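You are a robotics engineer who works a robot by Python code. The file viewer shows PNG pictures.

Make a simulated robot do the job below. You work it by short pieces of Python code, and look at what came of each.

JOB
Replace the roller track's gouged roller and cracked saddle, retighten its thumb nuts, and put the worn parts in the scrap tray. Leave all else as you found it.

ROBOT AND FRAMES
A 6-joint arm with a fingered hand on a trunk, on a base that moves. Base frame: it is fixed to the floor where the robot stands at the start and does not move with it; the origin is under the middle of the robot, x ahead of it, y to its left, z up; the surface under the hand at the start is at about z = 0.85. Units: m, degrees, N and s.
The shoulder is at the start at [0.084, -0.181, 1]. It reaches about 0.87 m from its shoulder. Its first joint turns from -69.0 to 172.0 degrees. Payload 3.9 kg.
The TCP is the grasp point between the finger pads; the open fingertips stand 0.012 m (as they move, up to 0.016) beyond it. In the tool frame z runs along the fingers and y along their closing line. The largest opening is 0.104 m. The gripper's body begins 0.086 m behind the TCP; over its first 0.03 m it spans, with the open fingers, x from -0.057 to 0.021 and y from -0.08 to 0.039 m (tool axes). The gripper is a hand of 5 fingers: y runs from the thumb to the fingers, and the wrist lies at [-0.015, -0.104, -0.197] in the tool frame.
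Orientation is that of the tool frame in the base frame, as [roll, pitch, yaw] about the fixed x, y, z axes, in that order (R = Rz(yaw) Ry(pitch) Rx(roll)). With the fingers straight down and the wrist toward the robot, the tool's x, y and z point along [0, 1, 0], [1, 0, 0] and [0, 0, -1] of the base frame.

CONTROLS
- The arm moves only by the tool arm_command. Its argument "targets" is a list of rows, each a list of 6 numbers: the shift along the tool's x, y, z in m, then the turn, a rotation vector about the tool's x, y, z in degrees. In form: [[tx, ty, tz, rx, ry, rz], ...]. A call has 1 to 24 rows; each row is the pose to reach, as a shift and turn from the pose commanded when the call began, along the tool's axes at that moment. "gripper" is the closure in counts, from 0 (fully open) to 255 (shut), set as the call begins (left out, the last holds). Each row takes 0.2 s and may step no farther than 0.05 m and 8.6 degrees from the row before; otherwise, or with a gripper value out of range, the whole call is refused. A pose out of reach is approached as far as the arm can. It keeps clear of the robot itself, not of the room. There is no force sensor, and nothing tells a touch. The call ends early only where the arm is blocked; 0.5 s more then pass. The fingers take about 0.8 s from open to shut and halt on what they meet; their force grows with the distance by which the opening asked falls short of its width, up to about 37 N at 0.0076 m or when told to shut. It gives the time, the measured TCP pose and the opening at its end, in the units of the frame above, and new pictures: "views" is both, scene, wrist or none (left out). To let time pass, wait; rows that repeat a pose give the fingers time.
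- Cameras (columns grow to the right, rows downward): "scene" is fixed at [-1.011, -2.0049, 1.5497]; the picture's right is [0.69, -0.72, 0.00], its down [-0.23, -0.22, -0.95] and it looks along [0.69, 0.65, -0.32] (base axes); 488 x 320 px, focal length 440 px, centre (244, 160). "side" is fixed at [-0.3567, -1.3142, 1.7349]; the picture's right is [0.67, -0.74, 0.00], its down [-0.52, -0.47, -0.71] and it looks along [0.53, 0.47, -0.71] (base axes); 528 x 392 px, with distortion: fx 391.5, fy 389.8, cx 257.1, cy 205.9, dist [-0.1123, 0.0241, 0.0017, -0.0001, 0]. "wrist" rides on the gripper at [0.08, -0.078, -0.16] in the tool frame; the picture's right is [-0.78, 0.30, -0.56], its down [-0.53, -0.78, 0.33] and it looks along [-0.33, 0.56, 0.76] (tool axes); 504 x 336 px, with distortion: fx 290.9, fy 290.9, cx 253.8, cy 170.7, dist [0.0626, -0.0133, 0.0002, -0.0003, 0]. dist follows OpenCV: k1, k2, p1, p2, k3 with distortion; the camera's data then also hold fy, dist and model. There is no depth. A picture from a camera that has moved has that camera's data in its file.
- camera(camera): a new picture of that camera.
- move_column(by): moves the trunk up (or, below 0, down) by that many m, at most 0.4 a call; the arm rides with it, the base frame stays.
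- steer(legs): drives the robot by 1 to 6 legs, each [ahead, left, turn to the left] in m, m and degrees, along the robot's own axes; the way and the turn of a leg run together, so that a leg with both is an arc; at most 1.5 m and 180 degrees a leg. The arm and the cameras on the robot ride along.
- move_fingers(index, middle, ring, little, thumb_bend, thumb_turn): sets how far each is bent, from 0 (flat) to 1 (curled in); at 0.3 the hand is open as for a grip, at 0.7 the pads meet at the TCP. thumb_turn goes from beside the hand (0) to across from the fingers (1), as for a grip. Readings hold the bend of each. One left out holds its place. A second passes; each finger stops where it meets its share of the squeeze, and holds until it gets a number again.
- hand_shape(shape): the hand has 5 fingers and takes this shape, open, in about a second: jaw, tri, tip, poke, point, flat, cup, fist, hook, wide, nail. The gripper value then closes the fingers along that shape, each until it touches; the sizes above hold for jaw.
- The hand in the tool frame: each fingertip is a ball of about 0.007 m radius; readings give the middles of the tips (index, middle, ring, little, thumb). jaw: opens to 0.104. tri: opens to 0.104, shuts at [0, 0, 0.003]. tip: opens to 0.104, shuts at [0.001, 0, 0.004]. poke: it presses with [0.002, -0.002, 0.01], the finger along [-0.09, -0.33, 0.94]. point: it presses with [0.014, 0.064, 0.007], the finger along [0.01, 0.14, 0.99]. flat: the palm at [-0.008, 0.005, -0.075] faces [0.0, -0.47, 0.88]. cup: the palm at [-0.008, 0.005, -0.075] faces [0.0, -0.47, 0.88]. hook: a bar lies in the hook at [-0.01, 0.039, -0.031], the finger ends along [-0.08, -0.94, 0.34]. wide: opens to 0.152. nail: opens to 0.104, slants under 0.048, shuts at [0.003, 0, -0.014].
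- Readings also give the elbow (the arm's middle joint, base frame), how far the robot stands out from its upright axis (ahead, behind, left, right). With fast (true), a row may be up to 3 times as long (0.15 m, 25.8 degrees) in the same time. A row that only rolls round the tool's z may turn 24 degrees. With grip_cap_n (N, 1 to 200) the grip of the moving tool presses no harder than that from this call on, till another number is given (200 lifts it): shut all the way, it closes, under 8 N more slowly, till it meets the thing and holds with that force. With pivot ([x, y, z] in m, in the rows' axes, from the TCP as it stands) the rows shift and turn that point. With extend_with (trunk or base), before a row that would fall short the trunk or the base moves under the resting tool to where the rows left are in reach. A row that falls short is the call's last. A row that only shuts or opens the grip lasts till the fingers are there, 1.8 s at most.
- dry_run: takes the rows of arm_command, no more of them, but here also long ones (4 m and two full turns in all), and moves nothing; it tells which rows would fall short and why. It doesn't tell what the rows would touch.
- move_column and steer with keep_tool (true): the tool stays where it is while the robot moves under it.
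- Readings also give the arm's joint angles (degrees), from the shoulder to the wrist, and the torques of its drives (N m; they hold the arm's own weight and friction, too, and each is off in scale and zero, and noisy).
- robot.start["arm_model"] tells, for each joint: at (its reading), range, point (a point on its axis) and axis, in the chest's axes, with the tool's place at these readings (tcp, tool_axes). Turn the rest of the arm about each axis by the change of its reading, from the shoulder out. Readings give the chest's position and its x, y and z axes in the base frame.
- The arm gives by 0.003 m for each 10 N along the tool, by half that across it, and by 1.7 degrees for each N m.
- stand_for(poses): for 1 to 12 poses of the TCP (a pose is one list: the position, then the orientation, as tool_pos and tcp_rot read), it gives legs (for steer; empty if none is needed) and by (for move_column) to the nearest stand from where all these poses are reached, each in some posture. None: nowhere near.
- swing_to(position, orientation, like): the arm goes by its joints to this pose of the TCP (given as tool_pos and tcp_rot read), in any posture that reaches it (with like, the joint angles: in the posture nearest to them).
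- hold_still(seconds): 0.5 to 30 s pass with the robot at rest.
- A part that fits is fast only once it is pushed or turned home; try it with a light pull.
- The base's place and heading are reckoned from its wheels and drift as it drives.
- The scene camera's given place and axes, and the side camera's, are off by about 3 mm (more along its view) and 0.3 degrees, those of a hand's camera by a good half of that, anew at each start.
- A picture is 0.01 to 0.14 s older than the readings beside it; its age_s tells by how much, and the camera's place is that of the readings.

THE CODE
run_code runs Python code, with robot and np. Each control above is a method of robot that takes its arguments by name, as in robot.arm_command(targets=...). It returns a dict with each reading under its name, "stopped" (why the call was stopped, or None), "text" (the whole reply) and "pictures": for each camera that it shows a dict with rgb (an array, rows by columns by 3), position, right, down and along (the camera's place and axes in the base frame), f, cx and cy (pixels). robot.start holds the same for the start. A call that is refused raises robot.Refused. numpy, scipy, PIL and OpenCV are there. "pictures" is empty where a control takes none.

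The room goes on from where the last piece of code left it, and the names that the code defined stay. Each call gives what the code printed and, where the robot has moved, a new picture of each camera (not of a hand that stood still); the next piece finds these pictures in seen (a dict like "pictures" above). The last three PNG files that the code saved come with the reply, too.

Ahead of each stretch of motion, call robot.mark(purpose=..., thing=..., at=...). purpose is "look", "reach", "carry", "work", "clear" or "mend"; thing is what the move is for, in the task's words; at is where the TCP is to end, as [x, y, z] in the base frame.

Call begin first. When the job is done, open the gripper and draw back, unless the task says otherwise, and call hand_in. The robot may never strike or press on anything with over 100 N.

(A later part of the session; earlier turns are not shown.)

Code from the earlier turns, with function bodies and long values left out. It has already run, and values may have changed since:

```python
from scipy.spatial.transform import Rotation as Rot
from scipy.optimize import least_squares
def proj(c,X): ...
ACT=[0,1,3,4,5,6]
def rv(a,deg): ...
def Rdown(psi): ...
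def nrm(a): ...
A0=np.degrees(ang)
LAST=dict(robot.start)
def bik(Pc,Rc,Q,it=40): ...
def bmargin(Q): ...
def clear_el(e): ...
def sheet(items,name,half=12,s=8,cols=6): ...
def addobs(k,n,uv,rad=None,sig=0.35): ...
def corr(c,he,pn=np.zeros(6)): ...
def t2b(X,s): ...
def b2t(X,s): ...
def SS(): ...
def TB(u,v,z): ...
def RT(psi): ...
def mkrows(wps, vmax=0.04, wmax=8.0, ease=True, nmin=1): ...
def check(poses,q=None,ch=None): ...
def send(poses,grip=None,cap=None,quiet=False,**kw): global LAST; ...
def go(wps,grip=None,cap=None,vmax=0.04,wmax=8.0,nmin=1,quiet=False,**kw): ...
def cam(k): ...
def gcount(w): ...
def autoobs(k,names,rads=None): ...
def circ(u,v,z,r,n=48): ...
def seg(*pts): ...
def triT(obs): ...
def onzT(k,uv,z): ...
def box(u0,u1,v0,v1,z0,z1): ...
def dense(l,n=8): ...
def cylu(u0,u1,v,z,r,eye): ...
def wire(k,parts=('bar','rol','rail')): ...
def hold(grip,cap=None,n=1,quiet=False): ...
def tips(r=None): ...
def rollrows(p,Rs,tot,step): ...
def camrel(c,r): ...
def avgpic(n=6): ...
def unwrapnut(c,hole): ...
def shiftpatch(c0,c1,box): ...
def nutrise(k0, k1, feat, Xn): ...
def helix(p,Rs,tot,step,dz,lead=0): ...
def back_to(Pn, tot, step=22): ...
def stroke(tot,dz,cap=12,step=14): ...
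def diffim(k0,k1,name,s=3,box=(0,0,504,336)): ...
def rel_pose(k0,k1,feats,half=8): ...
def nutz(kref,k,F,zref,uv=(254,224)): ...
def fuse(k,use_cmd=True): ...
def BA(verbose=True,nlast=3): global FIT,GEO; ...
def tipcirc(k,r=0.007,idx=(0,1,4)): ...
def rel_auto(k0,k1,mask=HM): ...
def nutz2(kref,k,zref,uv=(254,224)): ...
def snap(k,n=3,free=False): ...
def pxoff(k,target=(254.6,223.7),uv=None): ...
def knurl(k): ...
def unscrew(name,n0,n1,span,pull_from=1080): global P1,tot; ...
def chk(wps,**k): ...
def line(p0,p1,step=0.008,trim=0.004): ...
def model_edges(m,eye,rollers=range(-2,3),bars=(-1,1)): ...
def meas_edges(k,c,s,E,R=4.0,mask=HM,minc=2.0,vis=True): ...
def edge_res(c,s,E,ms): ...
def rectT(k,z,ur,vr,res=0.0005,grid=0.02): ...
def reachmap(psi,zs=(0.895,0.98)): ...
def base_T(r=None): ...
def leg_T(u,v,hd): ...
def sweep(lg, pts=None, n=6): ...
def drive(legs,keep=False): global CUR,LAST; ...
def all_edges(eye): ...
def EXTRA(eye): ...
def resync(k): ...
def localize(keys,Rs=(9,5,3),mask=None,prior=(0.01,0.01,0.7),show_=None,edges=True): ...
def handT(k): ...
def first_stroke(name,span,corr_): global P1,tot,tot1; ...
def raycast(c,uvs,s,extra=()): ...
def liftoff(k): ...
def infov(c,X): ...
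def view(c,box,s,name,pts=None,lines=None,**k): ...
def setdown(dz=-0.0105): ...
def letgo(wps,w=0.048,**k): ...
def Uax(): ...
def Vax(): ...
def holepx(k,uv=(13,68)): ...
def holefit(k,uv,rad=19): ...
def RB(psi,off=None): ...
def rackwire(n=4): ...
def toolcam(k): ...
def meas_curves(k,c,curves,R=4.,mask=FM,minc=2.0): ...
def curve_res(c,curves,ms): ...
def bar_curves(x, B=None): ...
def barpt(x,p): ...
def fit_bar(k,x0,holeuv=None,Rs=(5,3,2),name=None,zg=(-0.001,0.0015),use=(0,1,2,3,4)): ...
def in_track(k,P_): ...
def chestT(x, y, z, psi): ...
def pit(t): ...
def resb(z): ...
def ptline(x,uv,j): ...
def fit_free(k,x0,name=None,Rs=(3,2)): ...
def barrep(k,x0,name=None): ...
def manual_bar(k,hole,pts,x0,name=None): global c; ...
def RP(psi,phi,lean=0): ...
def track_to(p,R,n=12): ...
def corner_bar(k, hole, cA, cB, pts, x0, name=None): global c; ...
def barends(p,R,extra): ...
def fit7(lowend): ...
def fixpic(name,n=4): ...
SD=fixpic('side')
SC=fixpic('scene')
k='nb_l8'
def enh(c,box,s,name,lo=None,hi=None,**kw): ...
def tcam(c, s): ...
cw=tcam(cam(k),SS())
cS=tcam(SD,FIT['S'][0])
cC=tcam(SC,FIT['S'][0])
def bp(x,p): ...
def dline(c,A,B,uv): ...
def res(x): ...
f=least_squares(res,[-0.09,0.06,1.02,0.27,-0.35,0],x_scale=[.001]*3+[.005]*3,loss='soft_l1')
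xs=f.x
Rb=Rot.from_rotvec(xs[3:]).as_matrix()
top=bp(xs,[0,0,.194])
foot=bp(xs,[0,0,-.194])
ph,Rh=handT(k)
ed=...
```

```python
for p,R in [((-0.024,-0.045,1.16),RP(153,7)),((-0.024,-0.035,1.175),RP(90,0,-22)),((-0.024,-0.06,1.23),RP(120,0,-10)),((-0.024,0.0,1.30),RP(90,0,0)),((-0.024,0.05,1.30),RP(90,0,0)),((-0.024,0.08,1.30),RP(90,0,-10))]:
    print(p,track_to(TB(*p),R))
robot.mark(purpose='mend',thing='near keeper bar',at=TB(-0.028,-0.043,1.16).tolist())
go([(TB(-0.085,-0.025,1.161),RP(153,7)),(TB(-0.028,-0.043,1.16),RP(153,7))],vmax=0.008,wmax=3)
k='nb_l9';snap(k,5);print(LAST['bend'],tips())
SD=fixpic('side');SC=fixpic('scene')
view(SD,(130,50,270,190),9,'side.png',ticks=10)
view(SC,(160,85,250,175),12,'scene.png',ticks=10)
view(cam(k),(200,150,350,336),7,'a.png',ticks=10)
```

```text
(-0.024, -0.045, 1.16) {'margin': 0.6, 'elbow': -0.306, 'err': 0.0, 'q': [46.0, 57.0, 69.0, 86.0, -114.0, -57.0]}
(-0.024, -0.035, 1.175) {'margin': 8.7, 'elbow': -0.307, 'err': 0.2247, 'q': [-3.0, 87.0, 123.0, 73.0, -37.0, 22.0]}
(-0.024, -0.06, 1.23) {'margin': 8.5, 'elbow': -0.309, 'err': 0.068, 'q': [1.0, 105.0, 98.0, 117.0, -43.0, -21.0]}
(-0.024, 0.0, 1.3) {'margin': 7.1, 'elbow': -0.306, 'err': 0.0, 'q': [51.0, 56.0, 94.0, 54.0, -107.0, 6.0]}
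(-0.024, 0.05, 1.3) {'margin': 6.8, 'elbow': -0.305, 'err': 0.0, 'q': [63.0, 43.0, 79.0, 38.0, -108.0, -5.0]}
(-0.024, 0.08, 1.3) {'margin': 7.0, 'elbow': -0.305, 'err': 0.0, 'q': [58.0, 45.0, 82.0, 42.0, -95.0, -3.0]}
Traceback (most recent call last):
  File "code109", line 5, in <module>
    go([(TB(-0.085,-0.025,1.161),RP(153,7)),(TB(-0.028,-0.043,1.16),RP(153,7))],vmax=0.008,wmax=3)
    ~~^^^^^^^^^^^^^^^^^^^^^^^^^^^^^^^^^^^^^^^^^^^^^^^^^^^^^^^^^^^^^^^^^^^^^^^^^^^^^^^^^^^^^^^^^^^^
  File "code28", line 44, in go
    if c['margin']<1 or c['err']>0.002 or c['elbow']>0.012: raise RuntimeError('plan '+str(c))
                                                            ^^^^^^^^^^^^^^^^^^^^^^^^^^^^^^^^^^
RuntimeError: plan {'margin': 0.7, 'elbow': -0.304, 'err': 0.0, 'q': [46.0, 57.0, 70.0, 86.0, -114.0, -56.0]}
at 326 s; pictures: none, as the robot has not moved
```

```python
def fullchk(wps,**k):
    ps=mkrows(wps,**k);q=np.array(LAST['joint angles']);out=[]
    for p,R in ps:
        c_=check([(p,R)],q=q);q=q.copy();q[ACT]=c_['q'];out.append((c_['margin'],c_['err'],c_['elbow'],c_['q']))
    return out
for psi in (153,145,135):
    for ph_ in (7,3,0):
        print(psi,ph_,track_to(TB(-0.028,-0.043,1.16),RP(psi,ph_)))
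print()
for psi in (90,100,110,120):
    for lean in (0,-5,-10,-15,-20):
        for ph_ in (0,10,20):
            print(psi,lean,ph_,track_to(TB(-0.024,-0.033,1.175),RP(psi,ph_,lean)))
```

```text
153 7 {'margin': 0.7, 'elbow': -0.306, 'err': 0.0, 'q': [46.0, 57.0, 70.0, 86.0, -114.0, -56.0]}
153 3 {'margin': 6.4, 'elbow': -0.307, 'err': 0.0, 'q': [41.0, 60.0, 75.0, 89.0, -109.0, -56.0]}
153 0 {'margin': 6.7, 'elbow': -0.307, 'err': 0.0, 'q': [36.0, 63.0, 79.0, 92.0, -104.0, -57.0]}
145 7 {'margin': 6.6, 'elbow': -0.307, 'err': 0.0, 'q': [40.0, 61.0, 75.0, 90.0, -106.0, -48.0]}
145 3 {'margin': 7.0, 'elbow': -0.307, 'err': 0.0, 'q': [34.0, 65.0, 80.0, 93.0, -100.0, -48.0]}
145 0 {'margin': 7.2, 'elbow': -0.307, 'err': 0.0, 'q': [30.0, 68.0, 84.0, 95.0, -95.0, -49.0]}
135 7 {'margin': 7.3, 'elbow': -0.307, 'err': 0.0, 'q': [31.0, 67.0, 82.0, 94.0, -95.0, -38.0]}
135 3 {'margin': 7.6, 'elbow': -0.308, 'err': 0.0, 'q': [25.0, 71.0, 86.0, 97.0, -88.0, -39.0]}
135 0 {'margin': 7.9, 'elbow': -0.308, 'err': 0.0, 'q': [20.0, 75.0, 89.0, 99.0, -82.0, -39.0]}

90 0 0 {'margin': 7.7, 'elbow': -0.306, 'err': 0.0411, 'q': [6.0, 84.0, 108.0, 73.0, -64.0, 23.0]}
90 0 10 {'margin': 7.6, 'elbow': -0.306, 'err': 0.0352, 'q': [9.0, 82.0, 103.0, 83.0, -63.0, 20.0]}
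90 0 20 {'margin': 7.4, 'elbow': -0.306, 'err': 0.0255, 'q': [-9.0, 103.0, 93.0, 118.0, -41.0, 7.0]}
90 -5 0 {'margin': 7.9, 'elbow': -0.306, 'err': 0.0721, 'q': [-5.0, 95.0, 112.0, 77.0, -46.0, 29.0]}
90 -5 10 {'margin': 7.8, 'elbow': -0.306, 'err': 0.0669, 'q': [-3.0, 95.0, 107.0, 88.0, -44.0, 25.0]}
90 -5 20 {'margin': 7.7, 'elbow': -0.306, 'err': 0.0584, 'q': [-2.0, 94.0, 100.0, 99.0, -43.0, 20.0]}
90 -10 0 {'margin': 8.1, 'elbow': -0.306, 'err': 0.0985, 'q': [12.0, 73.0, 114.0, 67.0, -67.0, 21.0]}
90 -10 10 {'margin': 8.0, 'elbow': -0.306, 'err': 0.0997, 'q': [-1.0, 90.0, 110.0, 83.0, -44.0, 27.0]}
90 -10 20 {'margin': 7.9, 'elbow': -0.306, 'err': 0.0887, 'q': [1.0, 84.0, 106.0, 85.0, -43.0, 27.0]}
90 -15 0 {'margin': 8.3, 'elbow': -0.306, 'err': 0.1665, 'q': [4.0, 79.0, 119.0, 71.0, -53.0, 23.0]}
90 -15 10 {'margin': 8.2, 'elbow': -0.307, 'err': 0.1337, 'q': [-2.0, 89.0, 113.0, 80.0, -40.0, 27.0]}
90 -15 20 {'margin': 8.1, 'elbow': -0.306, 'err': 0.0951, 'q': [-4.0, 91.0, 105.0, 92.0, -34.0, 25.0]}
90 -20 0 {'margin': 8.5, 'elbow': -0.307, 'err': 0.2247, 'q': [3.0, 78.0, 123.0, 73.0, -48.0, 18.0]}
90 -20 10 {'margin': 8.4, 'elbow': -0.307, 'err': 0.1911, 'q': [-6.0, 91.0, 118.0, 80.0, -30.0, 27.0]}
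90 -20 20 {'margin': 8.3, 'elbow': -0.307, 'err': 0.151, 'q': [3.0, 78.0, 112.0, 80.0, -40.0, 27.0]}
100 0 0 {'margin': 7.6, 'elbow': -0.306, 'err': 0.0277, 'q': [-4.0, 98.0, 105.0, 91.0, -47.0, 11.0]}
100 0 10 {'margin': 7.5, 'elbow': -0.306, 'err': 0.0182, 'q': [1.0, 94.0, 97.0, 103.0, -53.0, 1.0]}
100 0 20 {'margin': 7.3, 'elbow': -0.306, 'err': 0.0, 'q': [11.0, 85.0, 88.0, 107.0, -66.0, -4.0]}
100 -5 0 {'margin': 7.9, 'elbow': -0.306, 'err': 0.0597, 'q': [-2.0, 94.0, 108.0, 86.0, -46.0, 13.0]}
100 -5 10 {'margin': 7.8, 'elbow': -0.306, 'err': 0.0441, 'q': [-0.0, 94.0, 100.0, 99.0, -47.0, 6.0]}
100 -5 20 {'margin': 7.6, 'elbow': -0.306, 'err': 0.0215, 'q': [-10.0, 104.0, 88.0, 132.0, -42.0, -14.0]}
100 -10 0 {'margin': 8.2, 'elbow': -0.307, 'err': 0.0922, 'q': [-1.0, 92.0, 111.0, 83.0, -43.0, 14.0]}
100 -10 10 {'margin': 8.1, 'elbow': -0.307, 'err': 0.0647, 'q': [10.0, 79.0, 103.0, 84.0, -56.0, 11.0]}
100 -10 20 {'margin': 7.8, 'elbow': -0.306, 'err': 0.0432, 'q': [-10.0, 103.0, 90.0, 131.0, -35.0, -13.0]}
100 -15 0 {'margin': 8.3, 'elbow': -0.307, 'err': 0.095, 'q': [-1.0, 89.0, 109.0, 83.0, -42.0, 11.0]}
100 -15 10 {'margin': 8.2, 'elbow': -0.307, 'err': 0.075, 'q': [9.0, 78.0, 103.0, 85.0, -52.0, 9.0]}
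100 -15 20 {'margin': 8.1, 'elbow': -0.307, 'err': 0.0505, 'q': [-6.0, 98.0, 90.0, 126.0, -34.0, -13.0]}
100 -20 0 {'margin': 8.6, 'elbow': -0.307, 'err': 0.1575, 'q': [5.0, 77.0, 116.0, 77.0, -46.0, 8.0]}
100 -20 10 {'margin': 8.5, 'elbow': -0.307, 'err': 0.1185, 'q': [5.0, 78.0, 109.0, 81.0, -43.0, 13.0]}
100 -20 20 {'margin': 8.2, 'elbow': -0.307, 'err': 0.0716, 'q': [-13.0, 105.0, 86.0, 153.0, -25.0, -34.0]}
110 0 0 {'margin': 7.7, 'elbow': -0.306, 'err': 0.0179, 'q': [2.0, 93.0, 100.0, 98.0, -55.0, -7.0]}
110 0 10 {'margin': 7.5, 'elbow': -0.306, 'err': 0.0, 'q': [16.0, 80.0, 91.0, 98.0, -73.0, -12.0]}
110 0 20 {'margin': 7.1, 'elbow': -0.306, 'err': 0.0, 'q': [27.0, 71.0, 81.0, 98.0, -85.0, -13.0]}
110 -5 0 {'margin': 7.9, 'elbow': -0.307, 'err': 0.0426, 'q': [-1.0, 95.0, 103.0, 97.0, -47.0, -4.0]}
110 -5 10 {'margin': 7.7, 'elbow': -0.306, 'err': 0.0158, 'q': [2.0, 93.0, 93.0, 112.0, -53.0, -15.0]}
110 -5 20 {'margin': 7.5, 'elbow': -0.306, 'err': 0.0, 'q': [16.0, 80.0, 84.0, 110.0, -71.0, -16.0]}
110 -10 0 {'margin': 8.2, 'elbow': -0.307, 'err': 0.0639, 'q': [-0.0, 93.0, 104.0, 95.0, -43.0, -3.0]}
110 -10 10 {'margin': 8.0, 'elbow': -0.307, 'err': 0.0312, 'q': [-7.0, 102.0, 88.0, 132.0, -43.0, -28.0]}
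110 -10 20 {'margin': 7.7, 'elbow': -0.306, 'err': 0.0013, 'q': [-7.0, 99.0, 82.0, 141.0, -51.0, -32.0]}
110 -15 0 {'margin': 8.6, 'elbow': -0.307, 'err': 0.0717, 'q': [-2.0, 92.0, 103.0, 97.0, -38.0, -6.0]}
110 -15 10 {'margin': 8.4, 'elbow': -0.307, 'err': 0.0413, 'q': [-11.0, 104.0, 88.0, 139.0, -34.0, -33.0]}
110 -15 20 {'margin': 8.0, 'elbow': -0.307, 'err': 0.0278, 'q': [-3.0, 95.0, 85.0, 135.0, -45.0, -29.0]}
110 -20 0 {'margin': 8.7, 'elbow': -0.307, 'err': 0.112, 'q': [-2.0, 84.0, 109.0, 85.0, -34.0, -0.0]}
110 -20 10 {'margin': 8.5, 'elbow': -0.307, 'err': 0.062, 'q': [-12.0, 104.0, 87.0, 147.0, -29.0, -41.0]}
110 -20 20 {'margin': 3.3, 'elbow': -0.307, 'err': 0.049, 'q': [-13.0, 104.0, 81.0, 161.0, -37.0, -47.0]}
120 0 0 {'margin': 7.7, 'elbow': -0.307, 'err': 0.0, 'q': [13.0, 83.0, 95.0, 98.0, -69.0, -22.0]}
120 0 10 {'margin': 7.3, 'elbow': -0.306, 'err': 0.0, 'q': [28.0, 70.0, 84.0, 93.0, -88.0, -23.0]}
120 0 20 {'margin': 6.9, 'elbow': -0.306, 'err': 0.0, 'q': [39.0, 63.0, 73.0, 92.0, -99.0, -24.0]}
120 -5 0 {'margin': 8.1, 'elbow': -0.307, 'err': 0.0165, 'q': [-8.0, 104.0, 93.0, 124.0, -43.0, -33.0]}
120 -5 10 {'margin': 7.7, 'elbow': -0.307, 'err': 0.0, 'q': [19.0, 78.0, 86.0, 105.0, -75.0, -26.0]}
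120 -5 20 {'margin': 7.2, 'elbow': -0.306, 'err': 0.0, 'q': [32.0, 69.0, 75.0, 101.0, -90.0, -24.0]}
120 -10 0 {'margin': 8.5, 'elbow': -0.308, 'err': 0.0313, 'q': [-9.0, 104.0, 93.0, 127.0, -38.0, -35.0]}
120 -10 10 {'margin': 8.1, 'elbow': -0.307, 'err': 0.0, 'q': [4.0, 91.0, 86.0, 124.0, -58.0, -35.0]}
120 -10 20 {'margin': 7.6, 'elbow': -0.307, 'err': 0.0, 'q': [23.0, 75.0, 77.0, 111.0, -79.0, -27.0]}
120 -15 0 {'margin': 8.6, 'elbow': -0.308, 'err': 0.0356, 'q': [-10.0, 104.0, 88.0, 140.0, -37.0, -48.0]}
120 -15 10 {'margin': 8.3, 'elbow': -0.308, 'err': 0.0179, 'q': [-3.0, 96.0, 85.0, 136.0, -49.0, -42.0]}
120 -15 20 {'margin': 7.8, 'elbow': -0.307, 'err': 0.0, 'q': [13.0, 82.0, 78.0, 124.0, -68.0, -33.0]}
120 -20 0 {'margin': 8.7, 'elbow': -0.308, 'err': 0.0596, 'q': [-11.0, 104.0, 88.0, 146.0, -31.0, -54.0]}
120 -20 10 {'margin': 8.5, 'elbow': -0.308, 'err': 0.0296, 'q': [-3.0, 95.0, 84.0, 139.0, -46.0, -46.0]}
120 -20 20 {'margin': 8.0, 'elbow': -0.307, 'err': 0.0, 'q': [0.0, 91.0, 77.0, 143.0, -58.0, -44.0]}
at 326 s; pictures: none, as the robot has not moved
```

```python
def RTt(psi,phi=0,lean=0): return Rdown(psi)@rv([0,1,0],phi)@rv([1,0,0],lean)
def toB(p,R): return TB(*p),rv([0,0,1],A0+SS()[2])@R
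def seq_search(stands,seq,zc=1.351,dx=-0.031,nsub=6):
    # seq: list of (p,R) in track coordinates; path is followed from a nominal pose
    S=np.array(stands,float);n=len(S);Rz=Rot.from_euler('z',S[:,2:3],degrees=True).as_matrix()
    C=np.c_[S[:,:2],np.full(n,zc)]+Rz[:,:,0]*dx
    P0=np.tile([0.52,-0.38,-0.3],(n,1));R0=np.tile(Rdown(0),(n,1,1));Q=np.tile([20,10,0,95,10,-80,0.],(n,1));Q,e,pts=bik(P0,R0,Q,30)
    worst=np.full(n,99.);ok=np.ones(n,bool);Qs=[];Es=[]
    for j,(p,R) in enumerate(seq):
        P1=np.einsum('nji,nj->ni',Rz,np.array(p)-C);R1=Rz.transpose(0,2,1)@R
        w=Rot.from_matrix(R0.transpose(0,2,1)@R1).as_rotvec()
        for f in np.linspace(0,1,nsub+1)[1:]:
            Q,e,pts=bik(P0+(P1-P0)*f,R0@Rot.from_rotvec(w*f).as_matrix(),Q,12)
            if j>0 or f==1:
                ok&=(e<1e-3)&clear_el(pts[:,2]);worst=np.minimum(worst,np.minimum(np.minimum(bmargin(Q),Q[:,3]-25),90-Q[:,1]))
        P0,R0=P1,R1;Qs.append(Q[:,ACT].copy());Es.append(np.einsum('nij,nj->ni',Rz,pts[:,2])+C)
    worst[~ok]=-99;return worst,np.stack(Qs,1),np.stack(Es,1)
import itertools,time
stands=list(itertools.product([-0.49,-0.53,-0.58,-0.63,-0.68],np.arange(-0.2,0.75,0.05),np.arange(-40,70,10)))
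m=np.array([-0.024,0.035,1.024]);axd=np.array([0,-np.sin(np.radians(25)),np.cos(np.radians(25))])
for name,G,Rk in [('thumb near',RTt(0,-65),RTt(90)),('thumb near -90',RTt(0,-65),RTt(-90)),('thumb far',RTt(180,65),RTt(90)),('thumb far -90',RTt(180,65),RTt(-90))]:
    s1=[(m-G[:,2]*0.08,G),(m,G),(m+axd*0.09,G)]
    t0=time.time();w1,Q1,E1=seq_search(stands,s1)
    print(name,'grip only',(w1>5).sum(),[ (np.round(stands[i],2).tolist(),round(w1[i])) for i in np.argsort(-w1)[:6]])
    good=[stands[i] for i in np.where(w1>3)[0]]
    if good:
        w,Q,E=seq_search(good,s1+[([0.02,0.25,1.05],Rk),([0.033,0.331,0.868],Rk)])
        print('  with rack',(w>5).sum(),[(np.round(good[i],2).tolist(),round(w[i])) for i in np.argsort(-w)[:6]],time.time()-t0)
```

```text
thumb near grip only 185 [([-0.53, 0.65, 0.0], 48), ([-0.58, 0.55, 10.0], 45), ([-0.49, 0.6, 0.0], 43), ([-0.58, 0.6, 10.0], 42), ([-0.49, 0.65, 0.0], 42), ([-0.68, 0.45, 20.0], 42)]
  with rack 20 [([-0.58, 0.3, 30.0], 17), ([-0.53, 0.4, 20.0], 13), ([-0.58, 0.25, 30.0], 13), ([-0.63, 0.25, 40.0], 12), ([-0.58, 0.2, 30.0], 10), ([-0.53, 0.3, 30.0], 10)] 4.212313652038574
thumb near -90 grip only 185 [([-0.53, 0.65, 0.0], 48), ([-0.58, 0.55, 10.0], 45), ([-0.49, 0.6, 0.0], 43), ([-0.58, 0.6, 10.0], 42), ([-0.49, 0.65, 0.0], 42), ([-0.68, 0.45, 20.0], 42)]
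  with rack 9 [([-0.49, 0.65, -10.0], 13), ([-0.49, 0.7, -10.0], 12), ([-0.53, 0.65, 0.0], 11), ([-0.49, 0.7, 0.0], 9), ([-0.53, 0.6, 0.0], 9), ([-0.53, 0.7, 0.0], 8)] 3.9853670597076416
thumb far grip only 0 [([-0.49, 0.65, 20.0], -8), ([-0.49, 0.7, 30.0], -9), ([-0.58, 0.6, 50.0], -10), ([-0.53, 0.65, 40.0], -11), ([-0.49, 0.55, 10.0], -12), ([-0.53, 0.55, 20.0], -12)]
thumb far -90 grip only 0 [([-0.49, 0.65, 20.0], -8), ([-0.49, 0.7, 30.0], -9), ([-0.58, 0.6, 50.0], -10), ([-0.53, 0.65, 40.0], -11), ([-0.49, 0.55, 10.0], -12), ([-0.53, 0.55, 20.0], -12)]
at 326 s; pictures: none, as the robot has not moved
```

```python
robot.mark(purpose='mend',thing='near keeper bar',at=TB(-0.028,-0.043,1.16).tolist())
go([(TB(-0.085,-0.025,1.161),RP(153,5)),(TB(-0.028,-0.043,1.16),RP(152,3))],vmax=0.008,wmax=3)
k='nb_l9';snap(k,5);print(LAST['bend'],tips())
SD=fixpic('side');SC=fixpic('scene')
view(SD,(130,50,270,190),9,'side.png',ticks=10)
view(SC,(160,85,250,175),12,'scene.png',ticks=10)
view(cam(k),(200,150,350,336),7,'a.png',ticks=10)
```

```text
t 329.6 stop None dp mm [-0.5  0.5 -1.4] dr [-0.1 -0.  -0.1] w 0.0 at [-0.0286 -0.0427  1.1586]
[0.71, 0.71, 1.0, 1.0, 0.74, 1.0] [[ 0.0081  0.0015  0.0029]
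 [-0.0083  0.0032  0.0029]
 [ 0.0002  0.002  -0.0002]]
at 330 s; pictures: scene, wrist, side, side.png, scene.png, a.png
```

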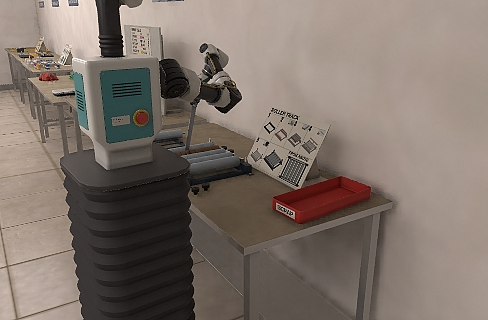

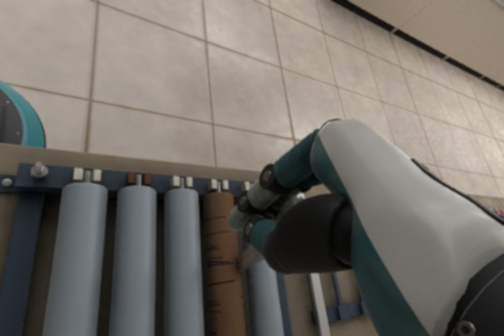

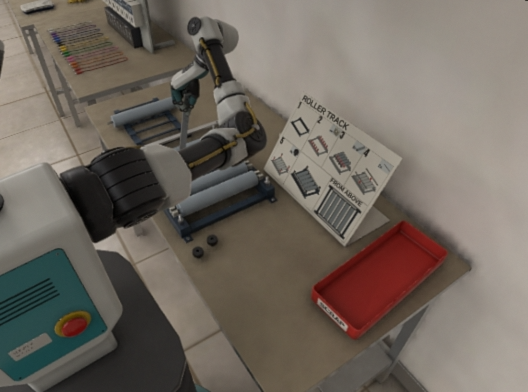

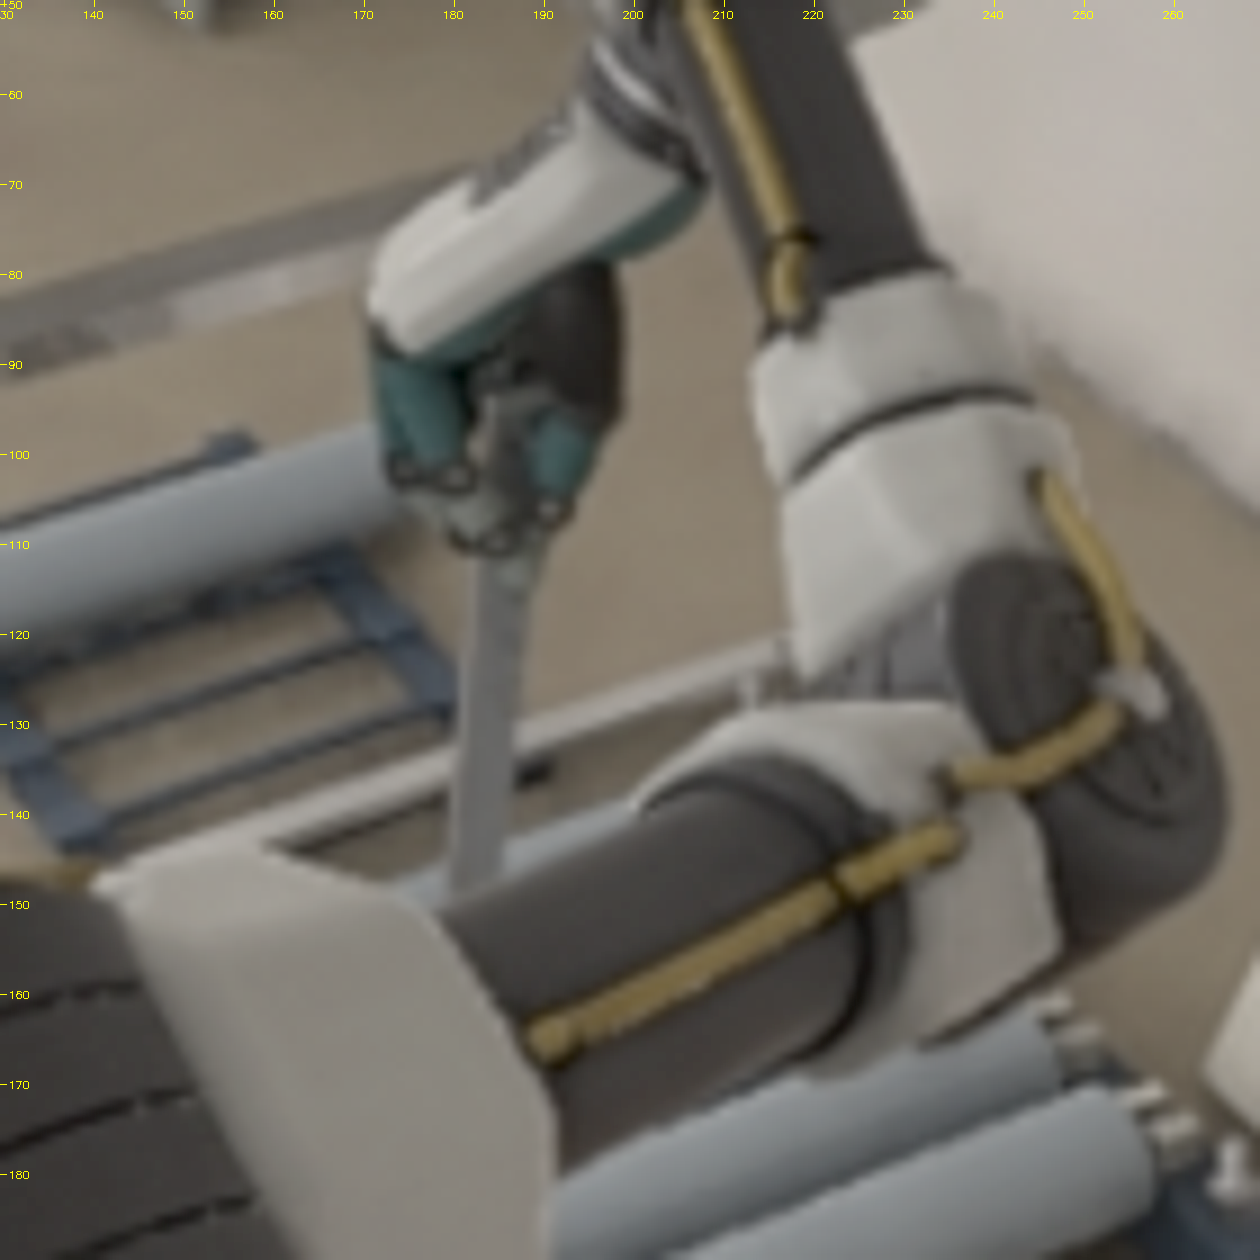

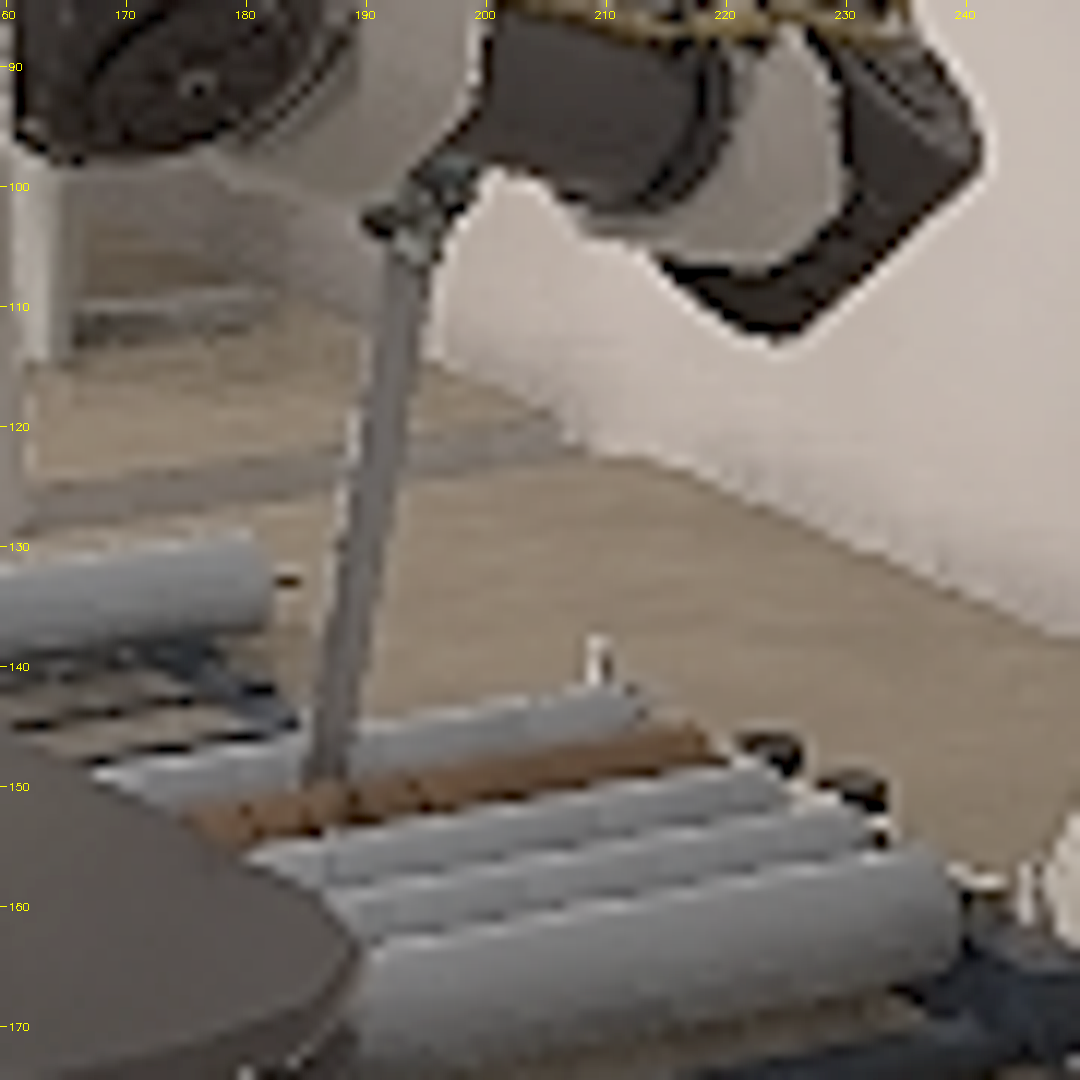

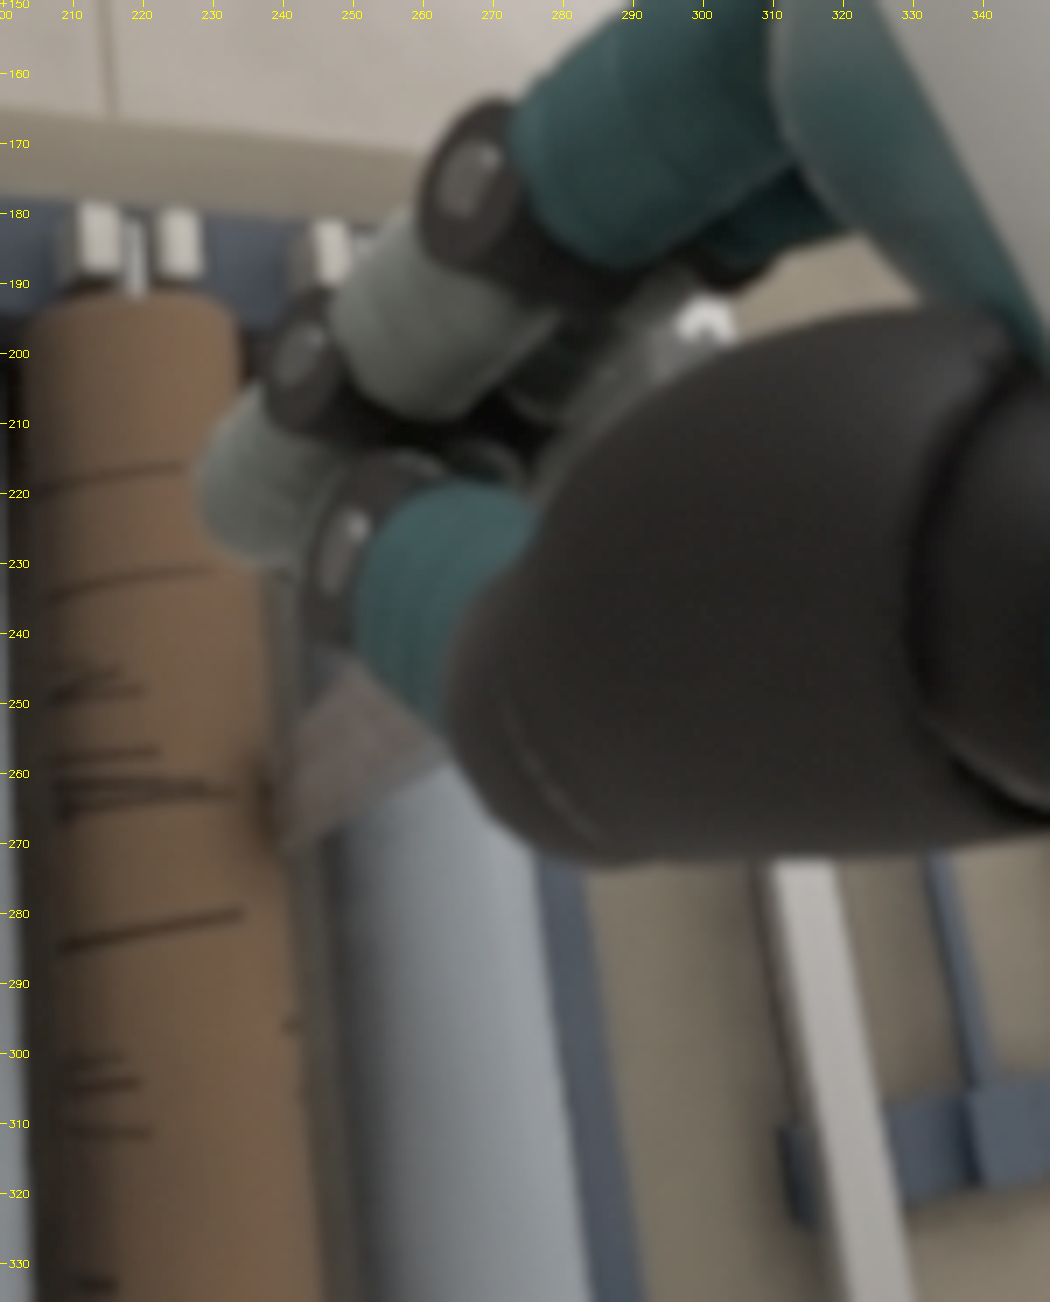

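```python
cw=tcam(cam(k),SS());cS=tcam(SD,FIT['S'][0]);cC=tcam(SC,FIT['S'][0])
enh(cam(k),(225,225,280,280),20,'a.png',lo=30,hi=160,ticks=5)
enh(cam(k),(265,175,315,230),20,'b.png',lo=10,hi=120,ticks=5)
def res(x):
    E=lambda a,b:(bp(x,[a,b,0.194]),bp(x,[a,b,-0.194]));Rb=Rot.from_rotvec(x[3:]).as_matrix()
    r=[dline(cC,*E(0,0),np.array(p)) for p in [(193.2,108),(190.3,126),(186.8,148)]]
    r+=[dline(cS,*E(0,0),np.array(p)) for p in [(185.4,118),(183.6,135),(182.3,148)]]
    r+=[(min(bp(x,[a,b,-.194])[2] for a in (-.01,.01) for b in (-.004,.004))-0.8475)/0.001]
    r+=[((x[:3]-[0,0.064,0.8945])@np.cross(Rb[:,2],[1,0,0])/np.linalg.norm(np.cross(Rb[:,2],[1,0,0]))-0.0295)/0.001,Rb[0,1]/0.05]
    r+=[dline(cw,*E(.01,-.004),np.array(p)) for p in [(243,270),(248,266)]]
    return np.array(r)
f=least_squares(res,[-0.024,0.04,1.02,0.4,0,0],x_scale=[.001]*3+[.005]*3,loss='soft_l1');xs=f.x;print(xs.round(4),f.fun.round(1))
Rb=Rot.from_rotvec(xs[3:]).as_matrix();print(Rb.round(3));top=bp(xs,[0,0,.194]);foot=bp(xs,[0,0,-.194]);print('top',top.round(4),'foot',foot.round(4))
ph,Rh=handT(k);print('top in tool',((top-ph)@Rh).round(4));print('tips in bar',np.round((in_track(k,LAST['fingertips'])-top)@Rb*1e3,1))
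def edges_of(xs): return [np.array([bp(xs,[a,b,z]) for z in np.linspace(-.194,.194,30)]) for a in (-.01,.01) for b in (-.004,.004)]+[np.array([bp(xs,[a,b,.194]) for a,b in [(-.01,-.004),(.01,-.004),(.01,.004),(-.01,.004),(-.01,-.004)]])]
view(cw,(220,160,330,290),9,'c.png',lines=edges_of(xs))
```

```text
[-0.0211  0.0367  1.0258  0.427  -0.012  -0.002 ] [-0.1 -0.1 -0.   0.2 -0.  -0.1  0.   0.  -0.   0.  -0. ]
[[ 1.    -0.001 -0.012]
 [-0.004  0.91  -0.414]
 [ 0.011  0.414  0.91 ]]
top [-0.0235 -0.0437  1.2024] foot [-0.0188  0.117   0.8493]
top in tool [ 0.0007 -0.0042 -0.0439]
tips in bar [[-10.1 -24.7 -39.5]
 [ -4.  -11.2 -46.7]
 [ 12.3  30.1   7.8]
 [ 20.   42.1   8.7]
 [ -6.8 -16.9 -40.1]]
at 330 s; pictures: a.png, b.png, c.png
```

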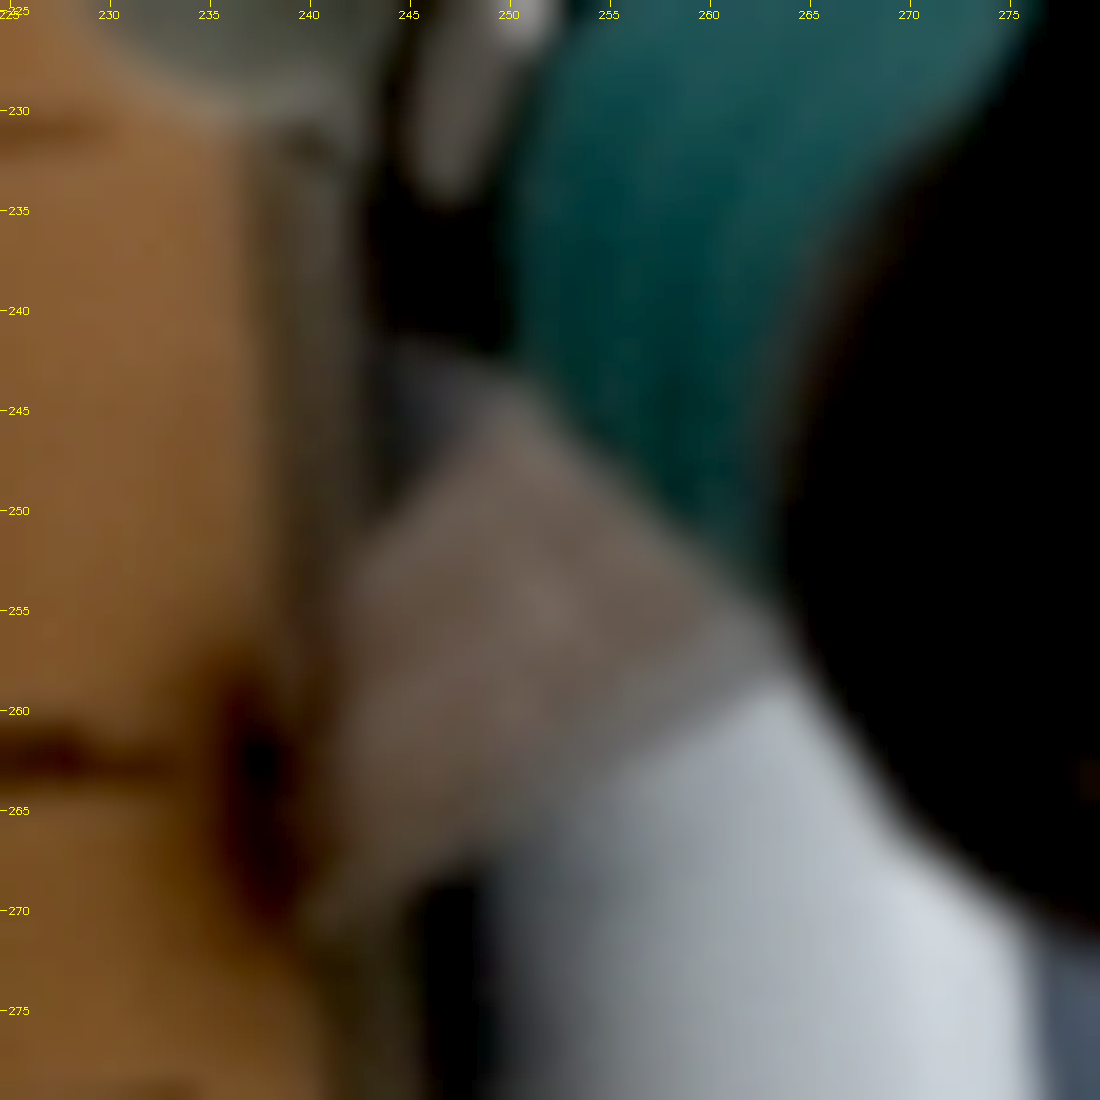

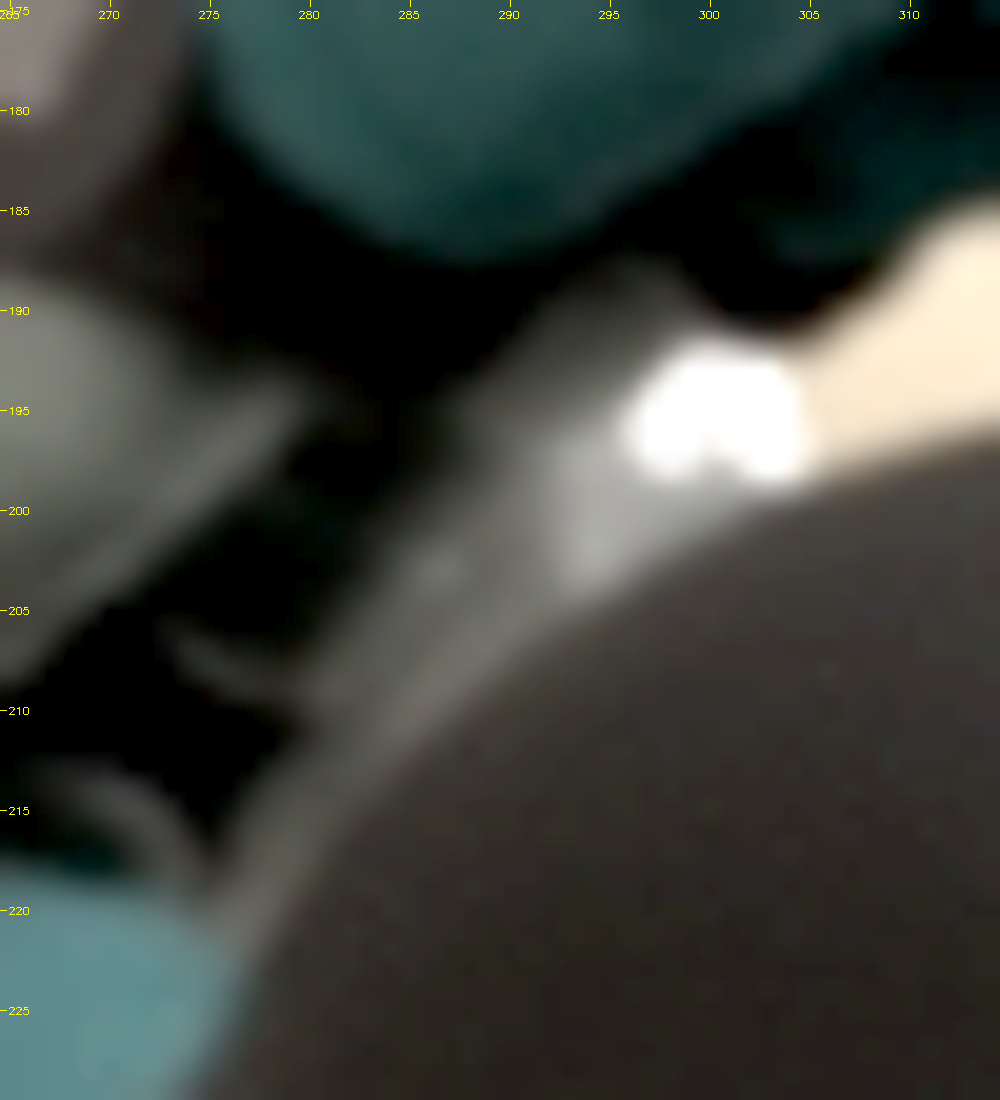

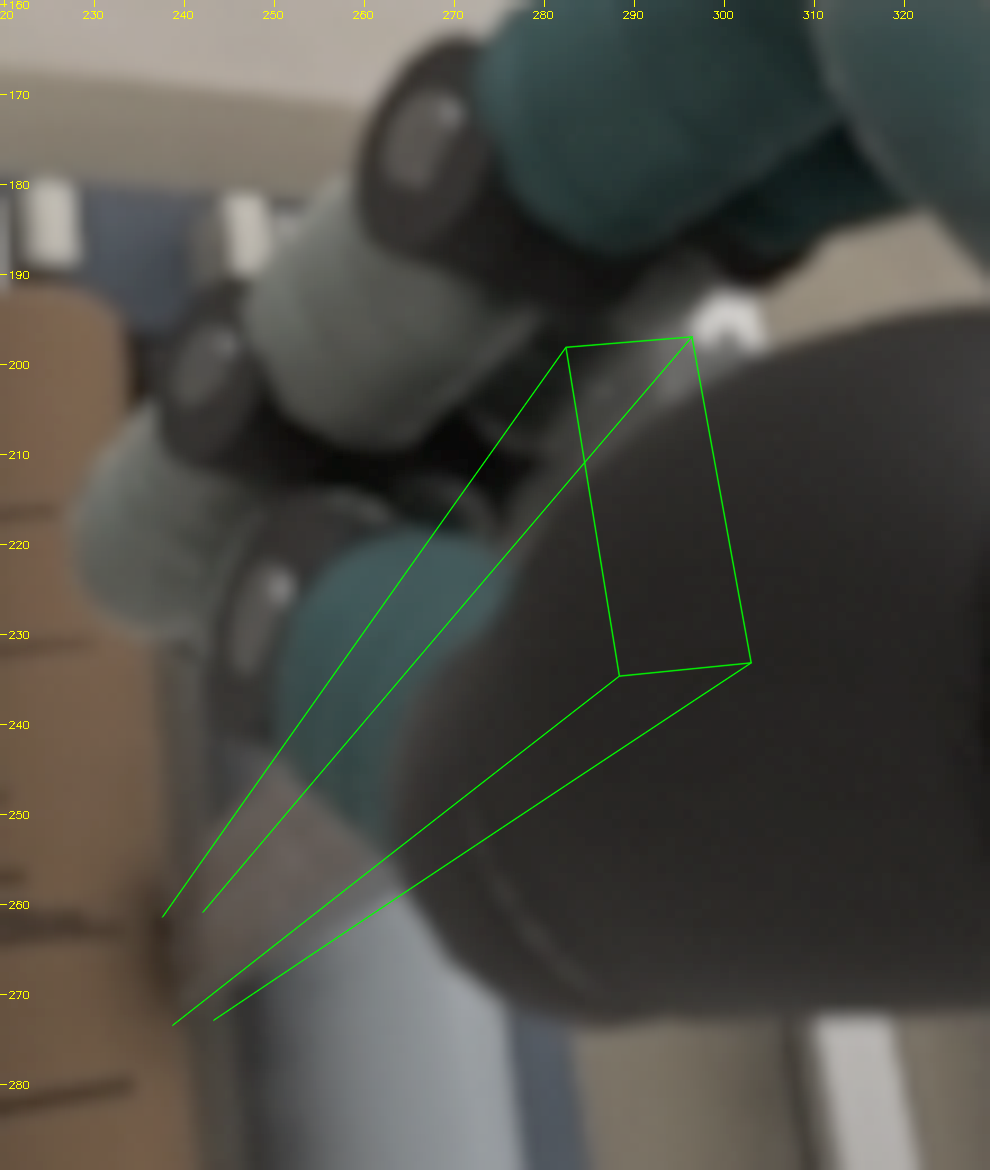

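```python
robot.mark(purpose='mend',thing='near keeper bar',at=TB(-0.024,-0.06,1.175).tolist())
print(chk([(TB(-0.022,-0.047,1.161),RP(152,3)),(TB(-0.024,-0.06,1.173),RP(152,3)),(TB(-0.03,-0.09,1.225),RP(150,3)),(TB(-0.2,-0.08,1.25),RP(110,0))]))
go([(TB(-0.022,-0.047,1.161),RP(152,3)),(TB(-0.024,-0.06,1.173),RP(152,3))],vmax=0.005,wmax=3)
k='nb_l10';snap(k,5)
SD=fixpic('side');SC=fixpic('scene')
cw=tcam(cam(k),SS());cS=tcam(SD,FIT['S'][0]);cC=tcam(SC,FIT['S'][0])
view(cS,(130,50,270,190),9,'side.png',ticks=10,lines=edges_of(xs))
view(cC,(160,85,250,175),12,'scene.png',ticks=10,lines=edges_of(xs))
view(cw,(200,150,350,336),7,'a.png',ticks=10,lines=edges_of(xs))
```

```text
{'margin': 8.6, 'elbow': -0.337, 'err': 0.0324, 'q': [19.0, 85.0, 132.0, 83.0, -75.0, 28.0]}
t 331.4 stop None dp mm [-0.8 -1.4 -0.9] dr [-0.2 -0.1 -0. ] w 0.0 at [-0.0244 -0.0616  1.1721]
at 331 s; pictures: scene, wrist, side, side.png, scene.png, a.png
```

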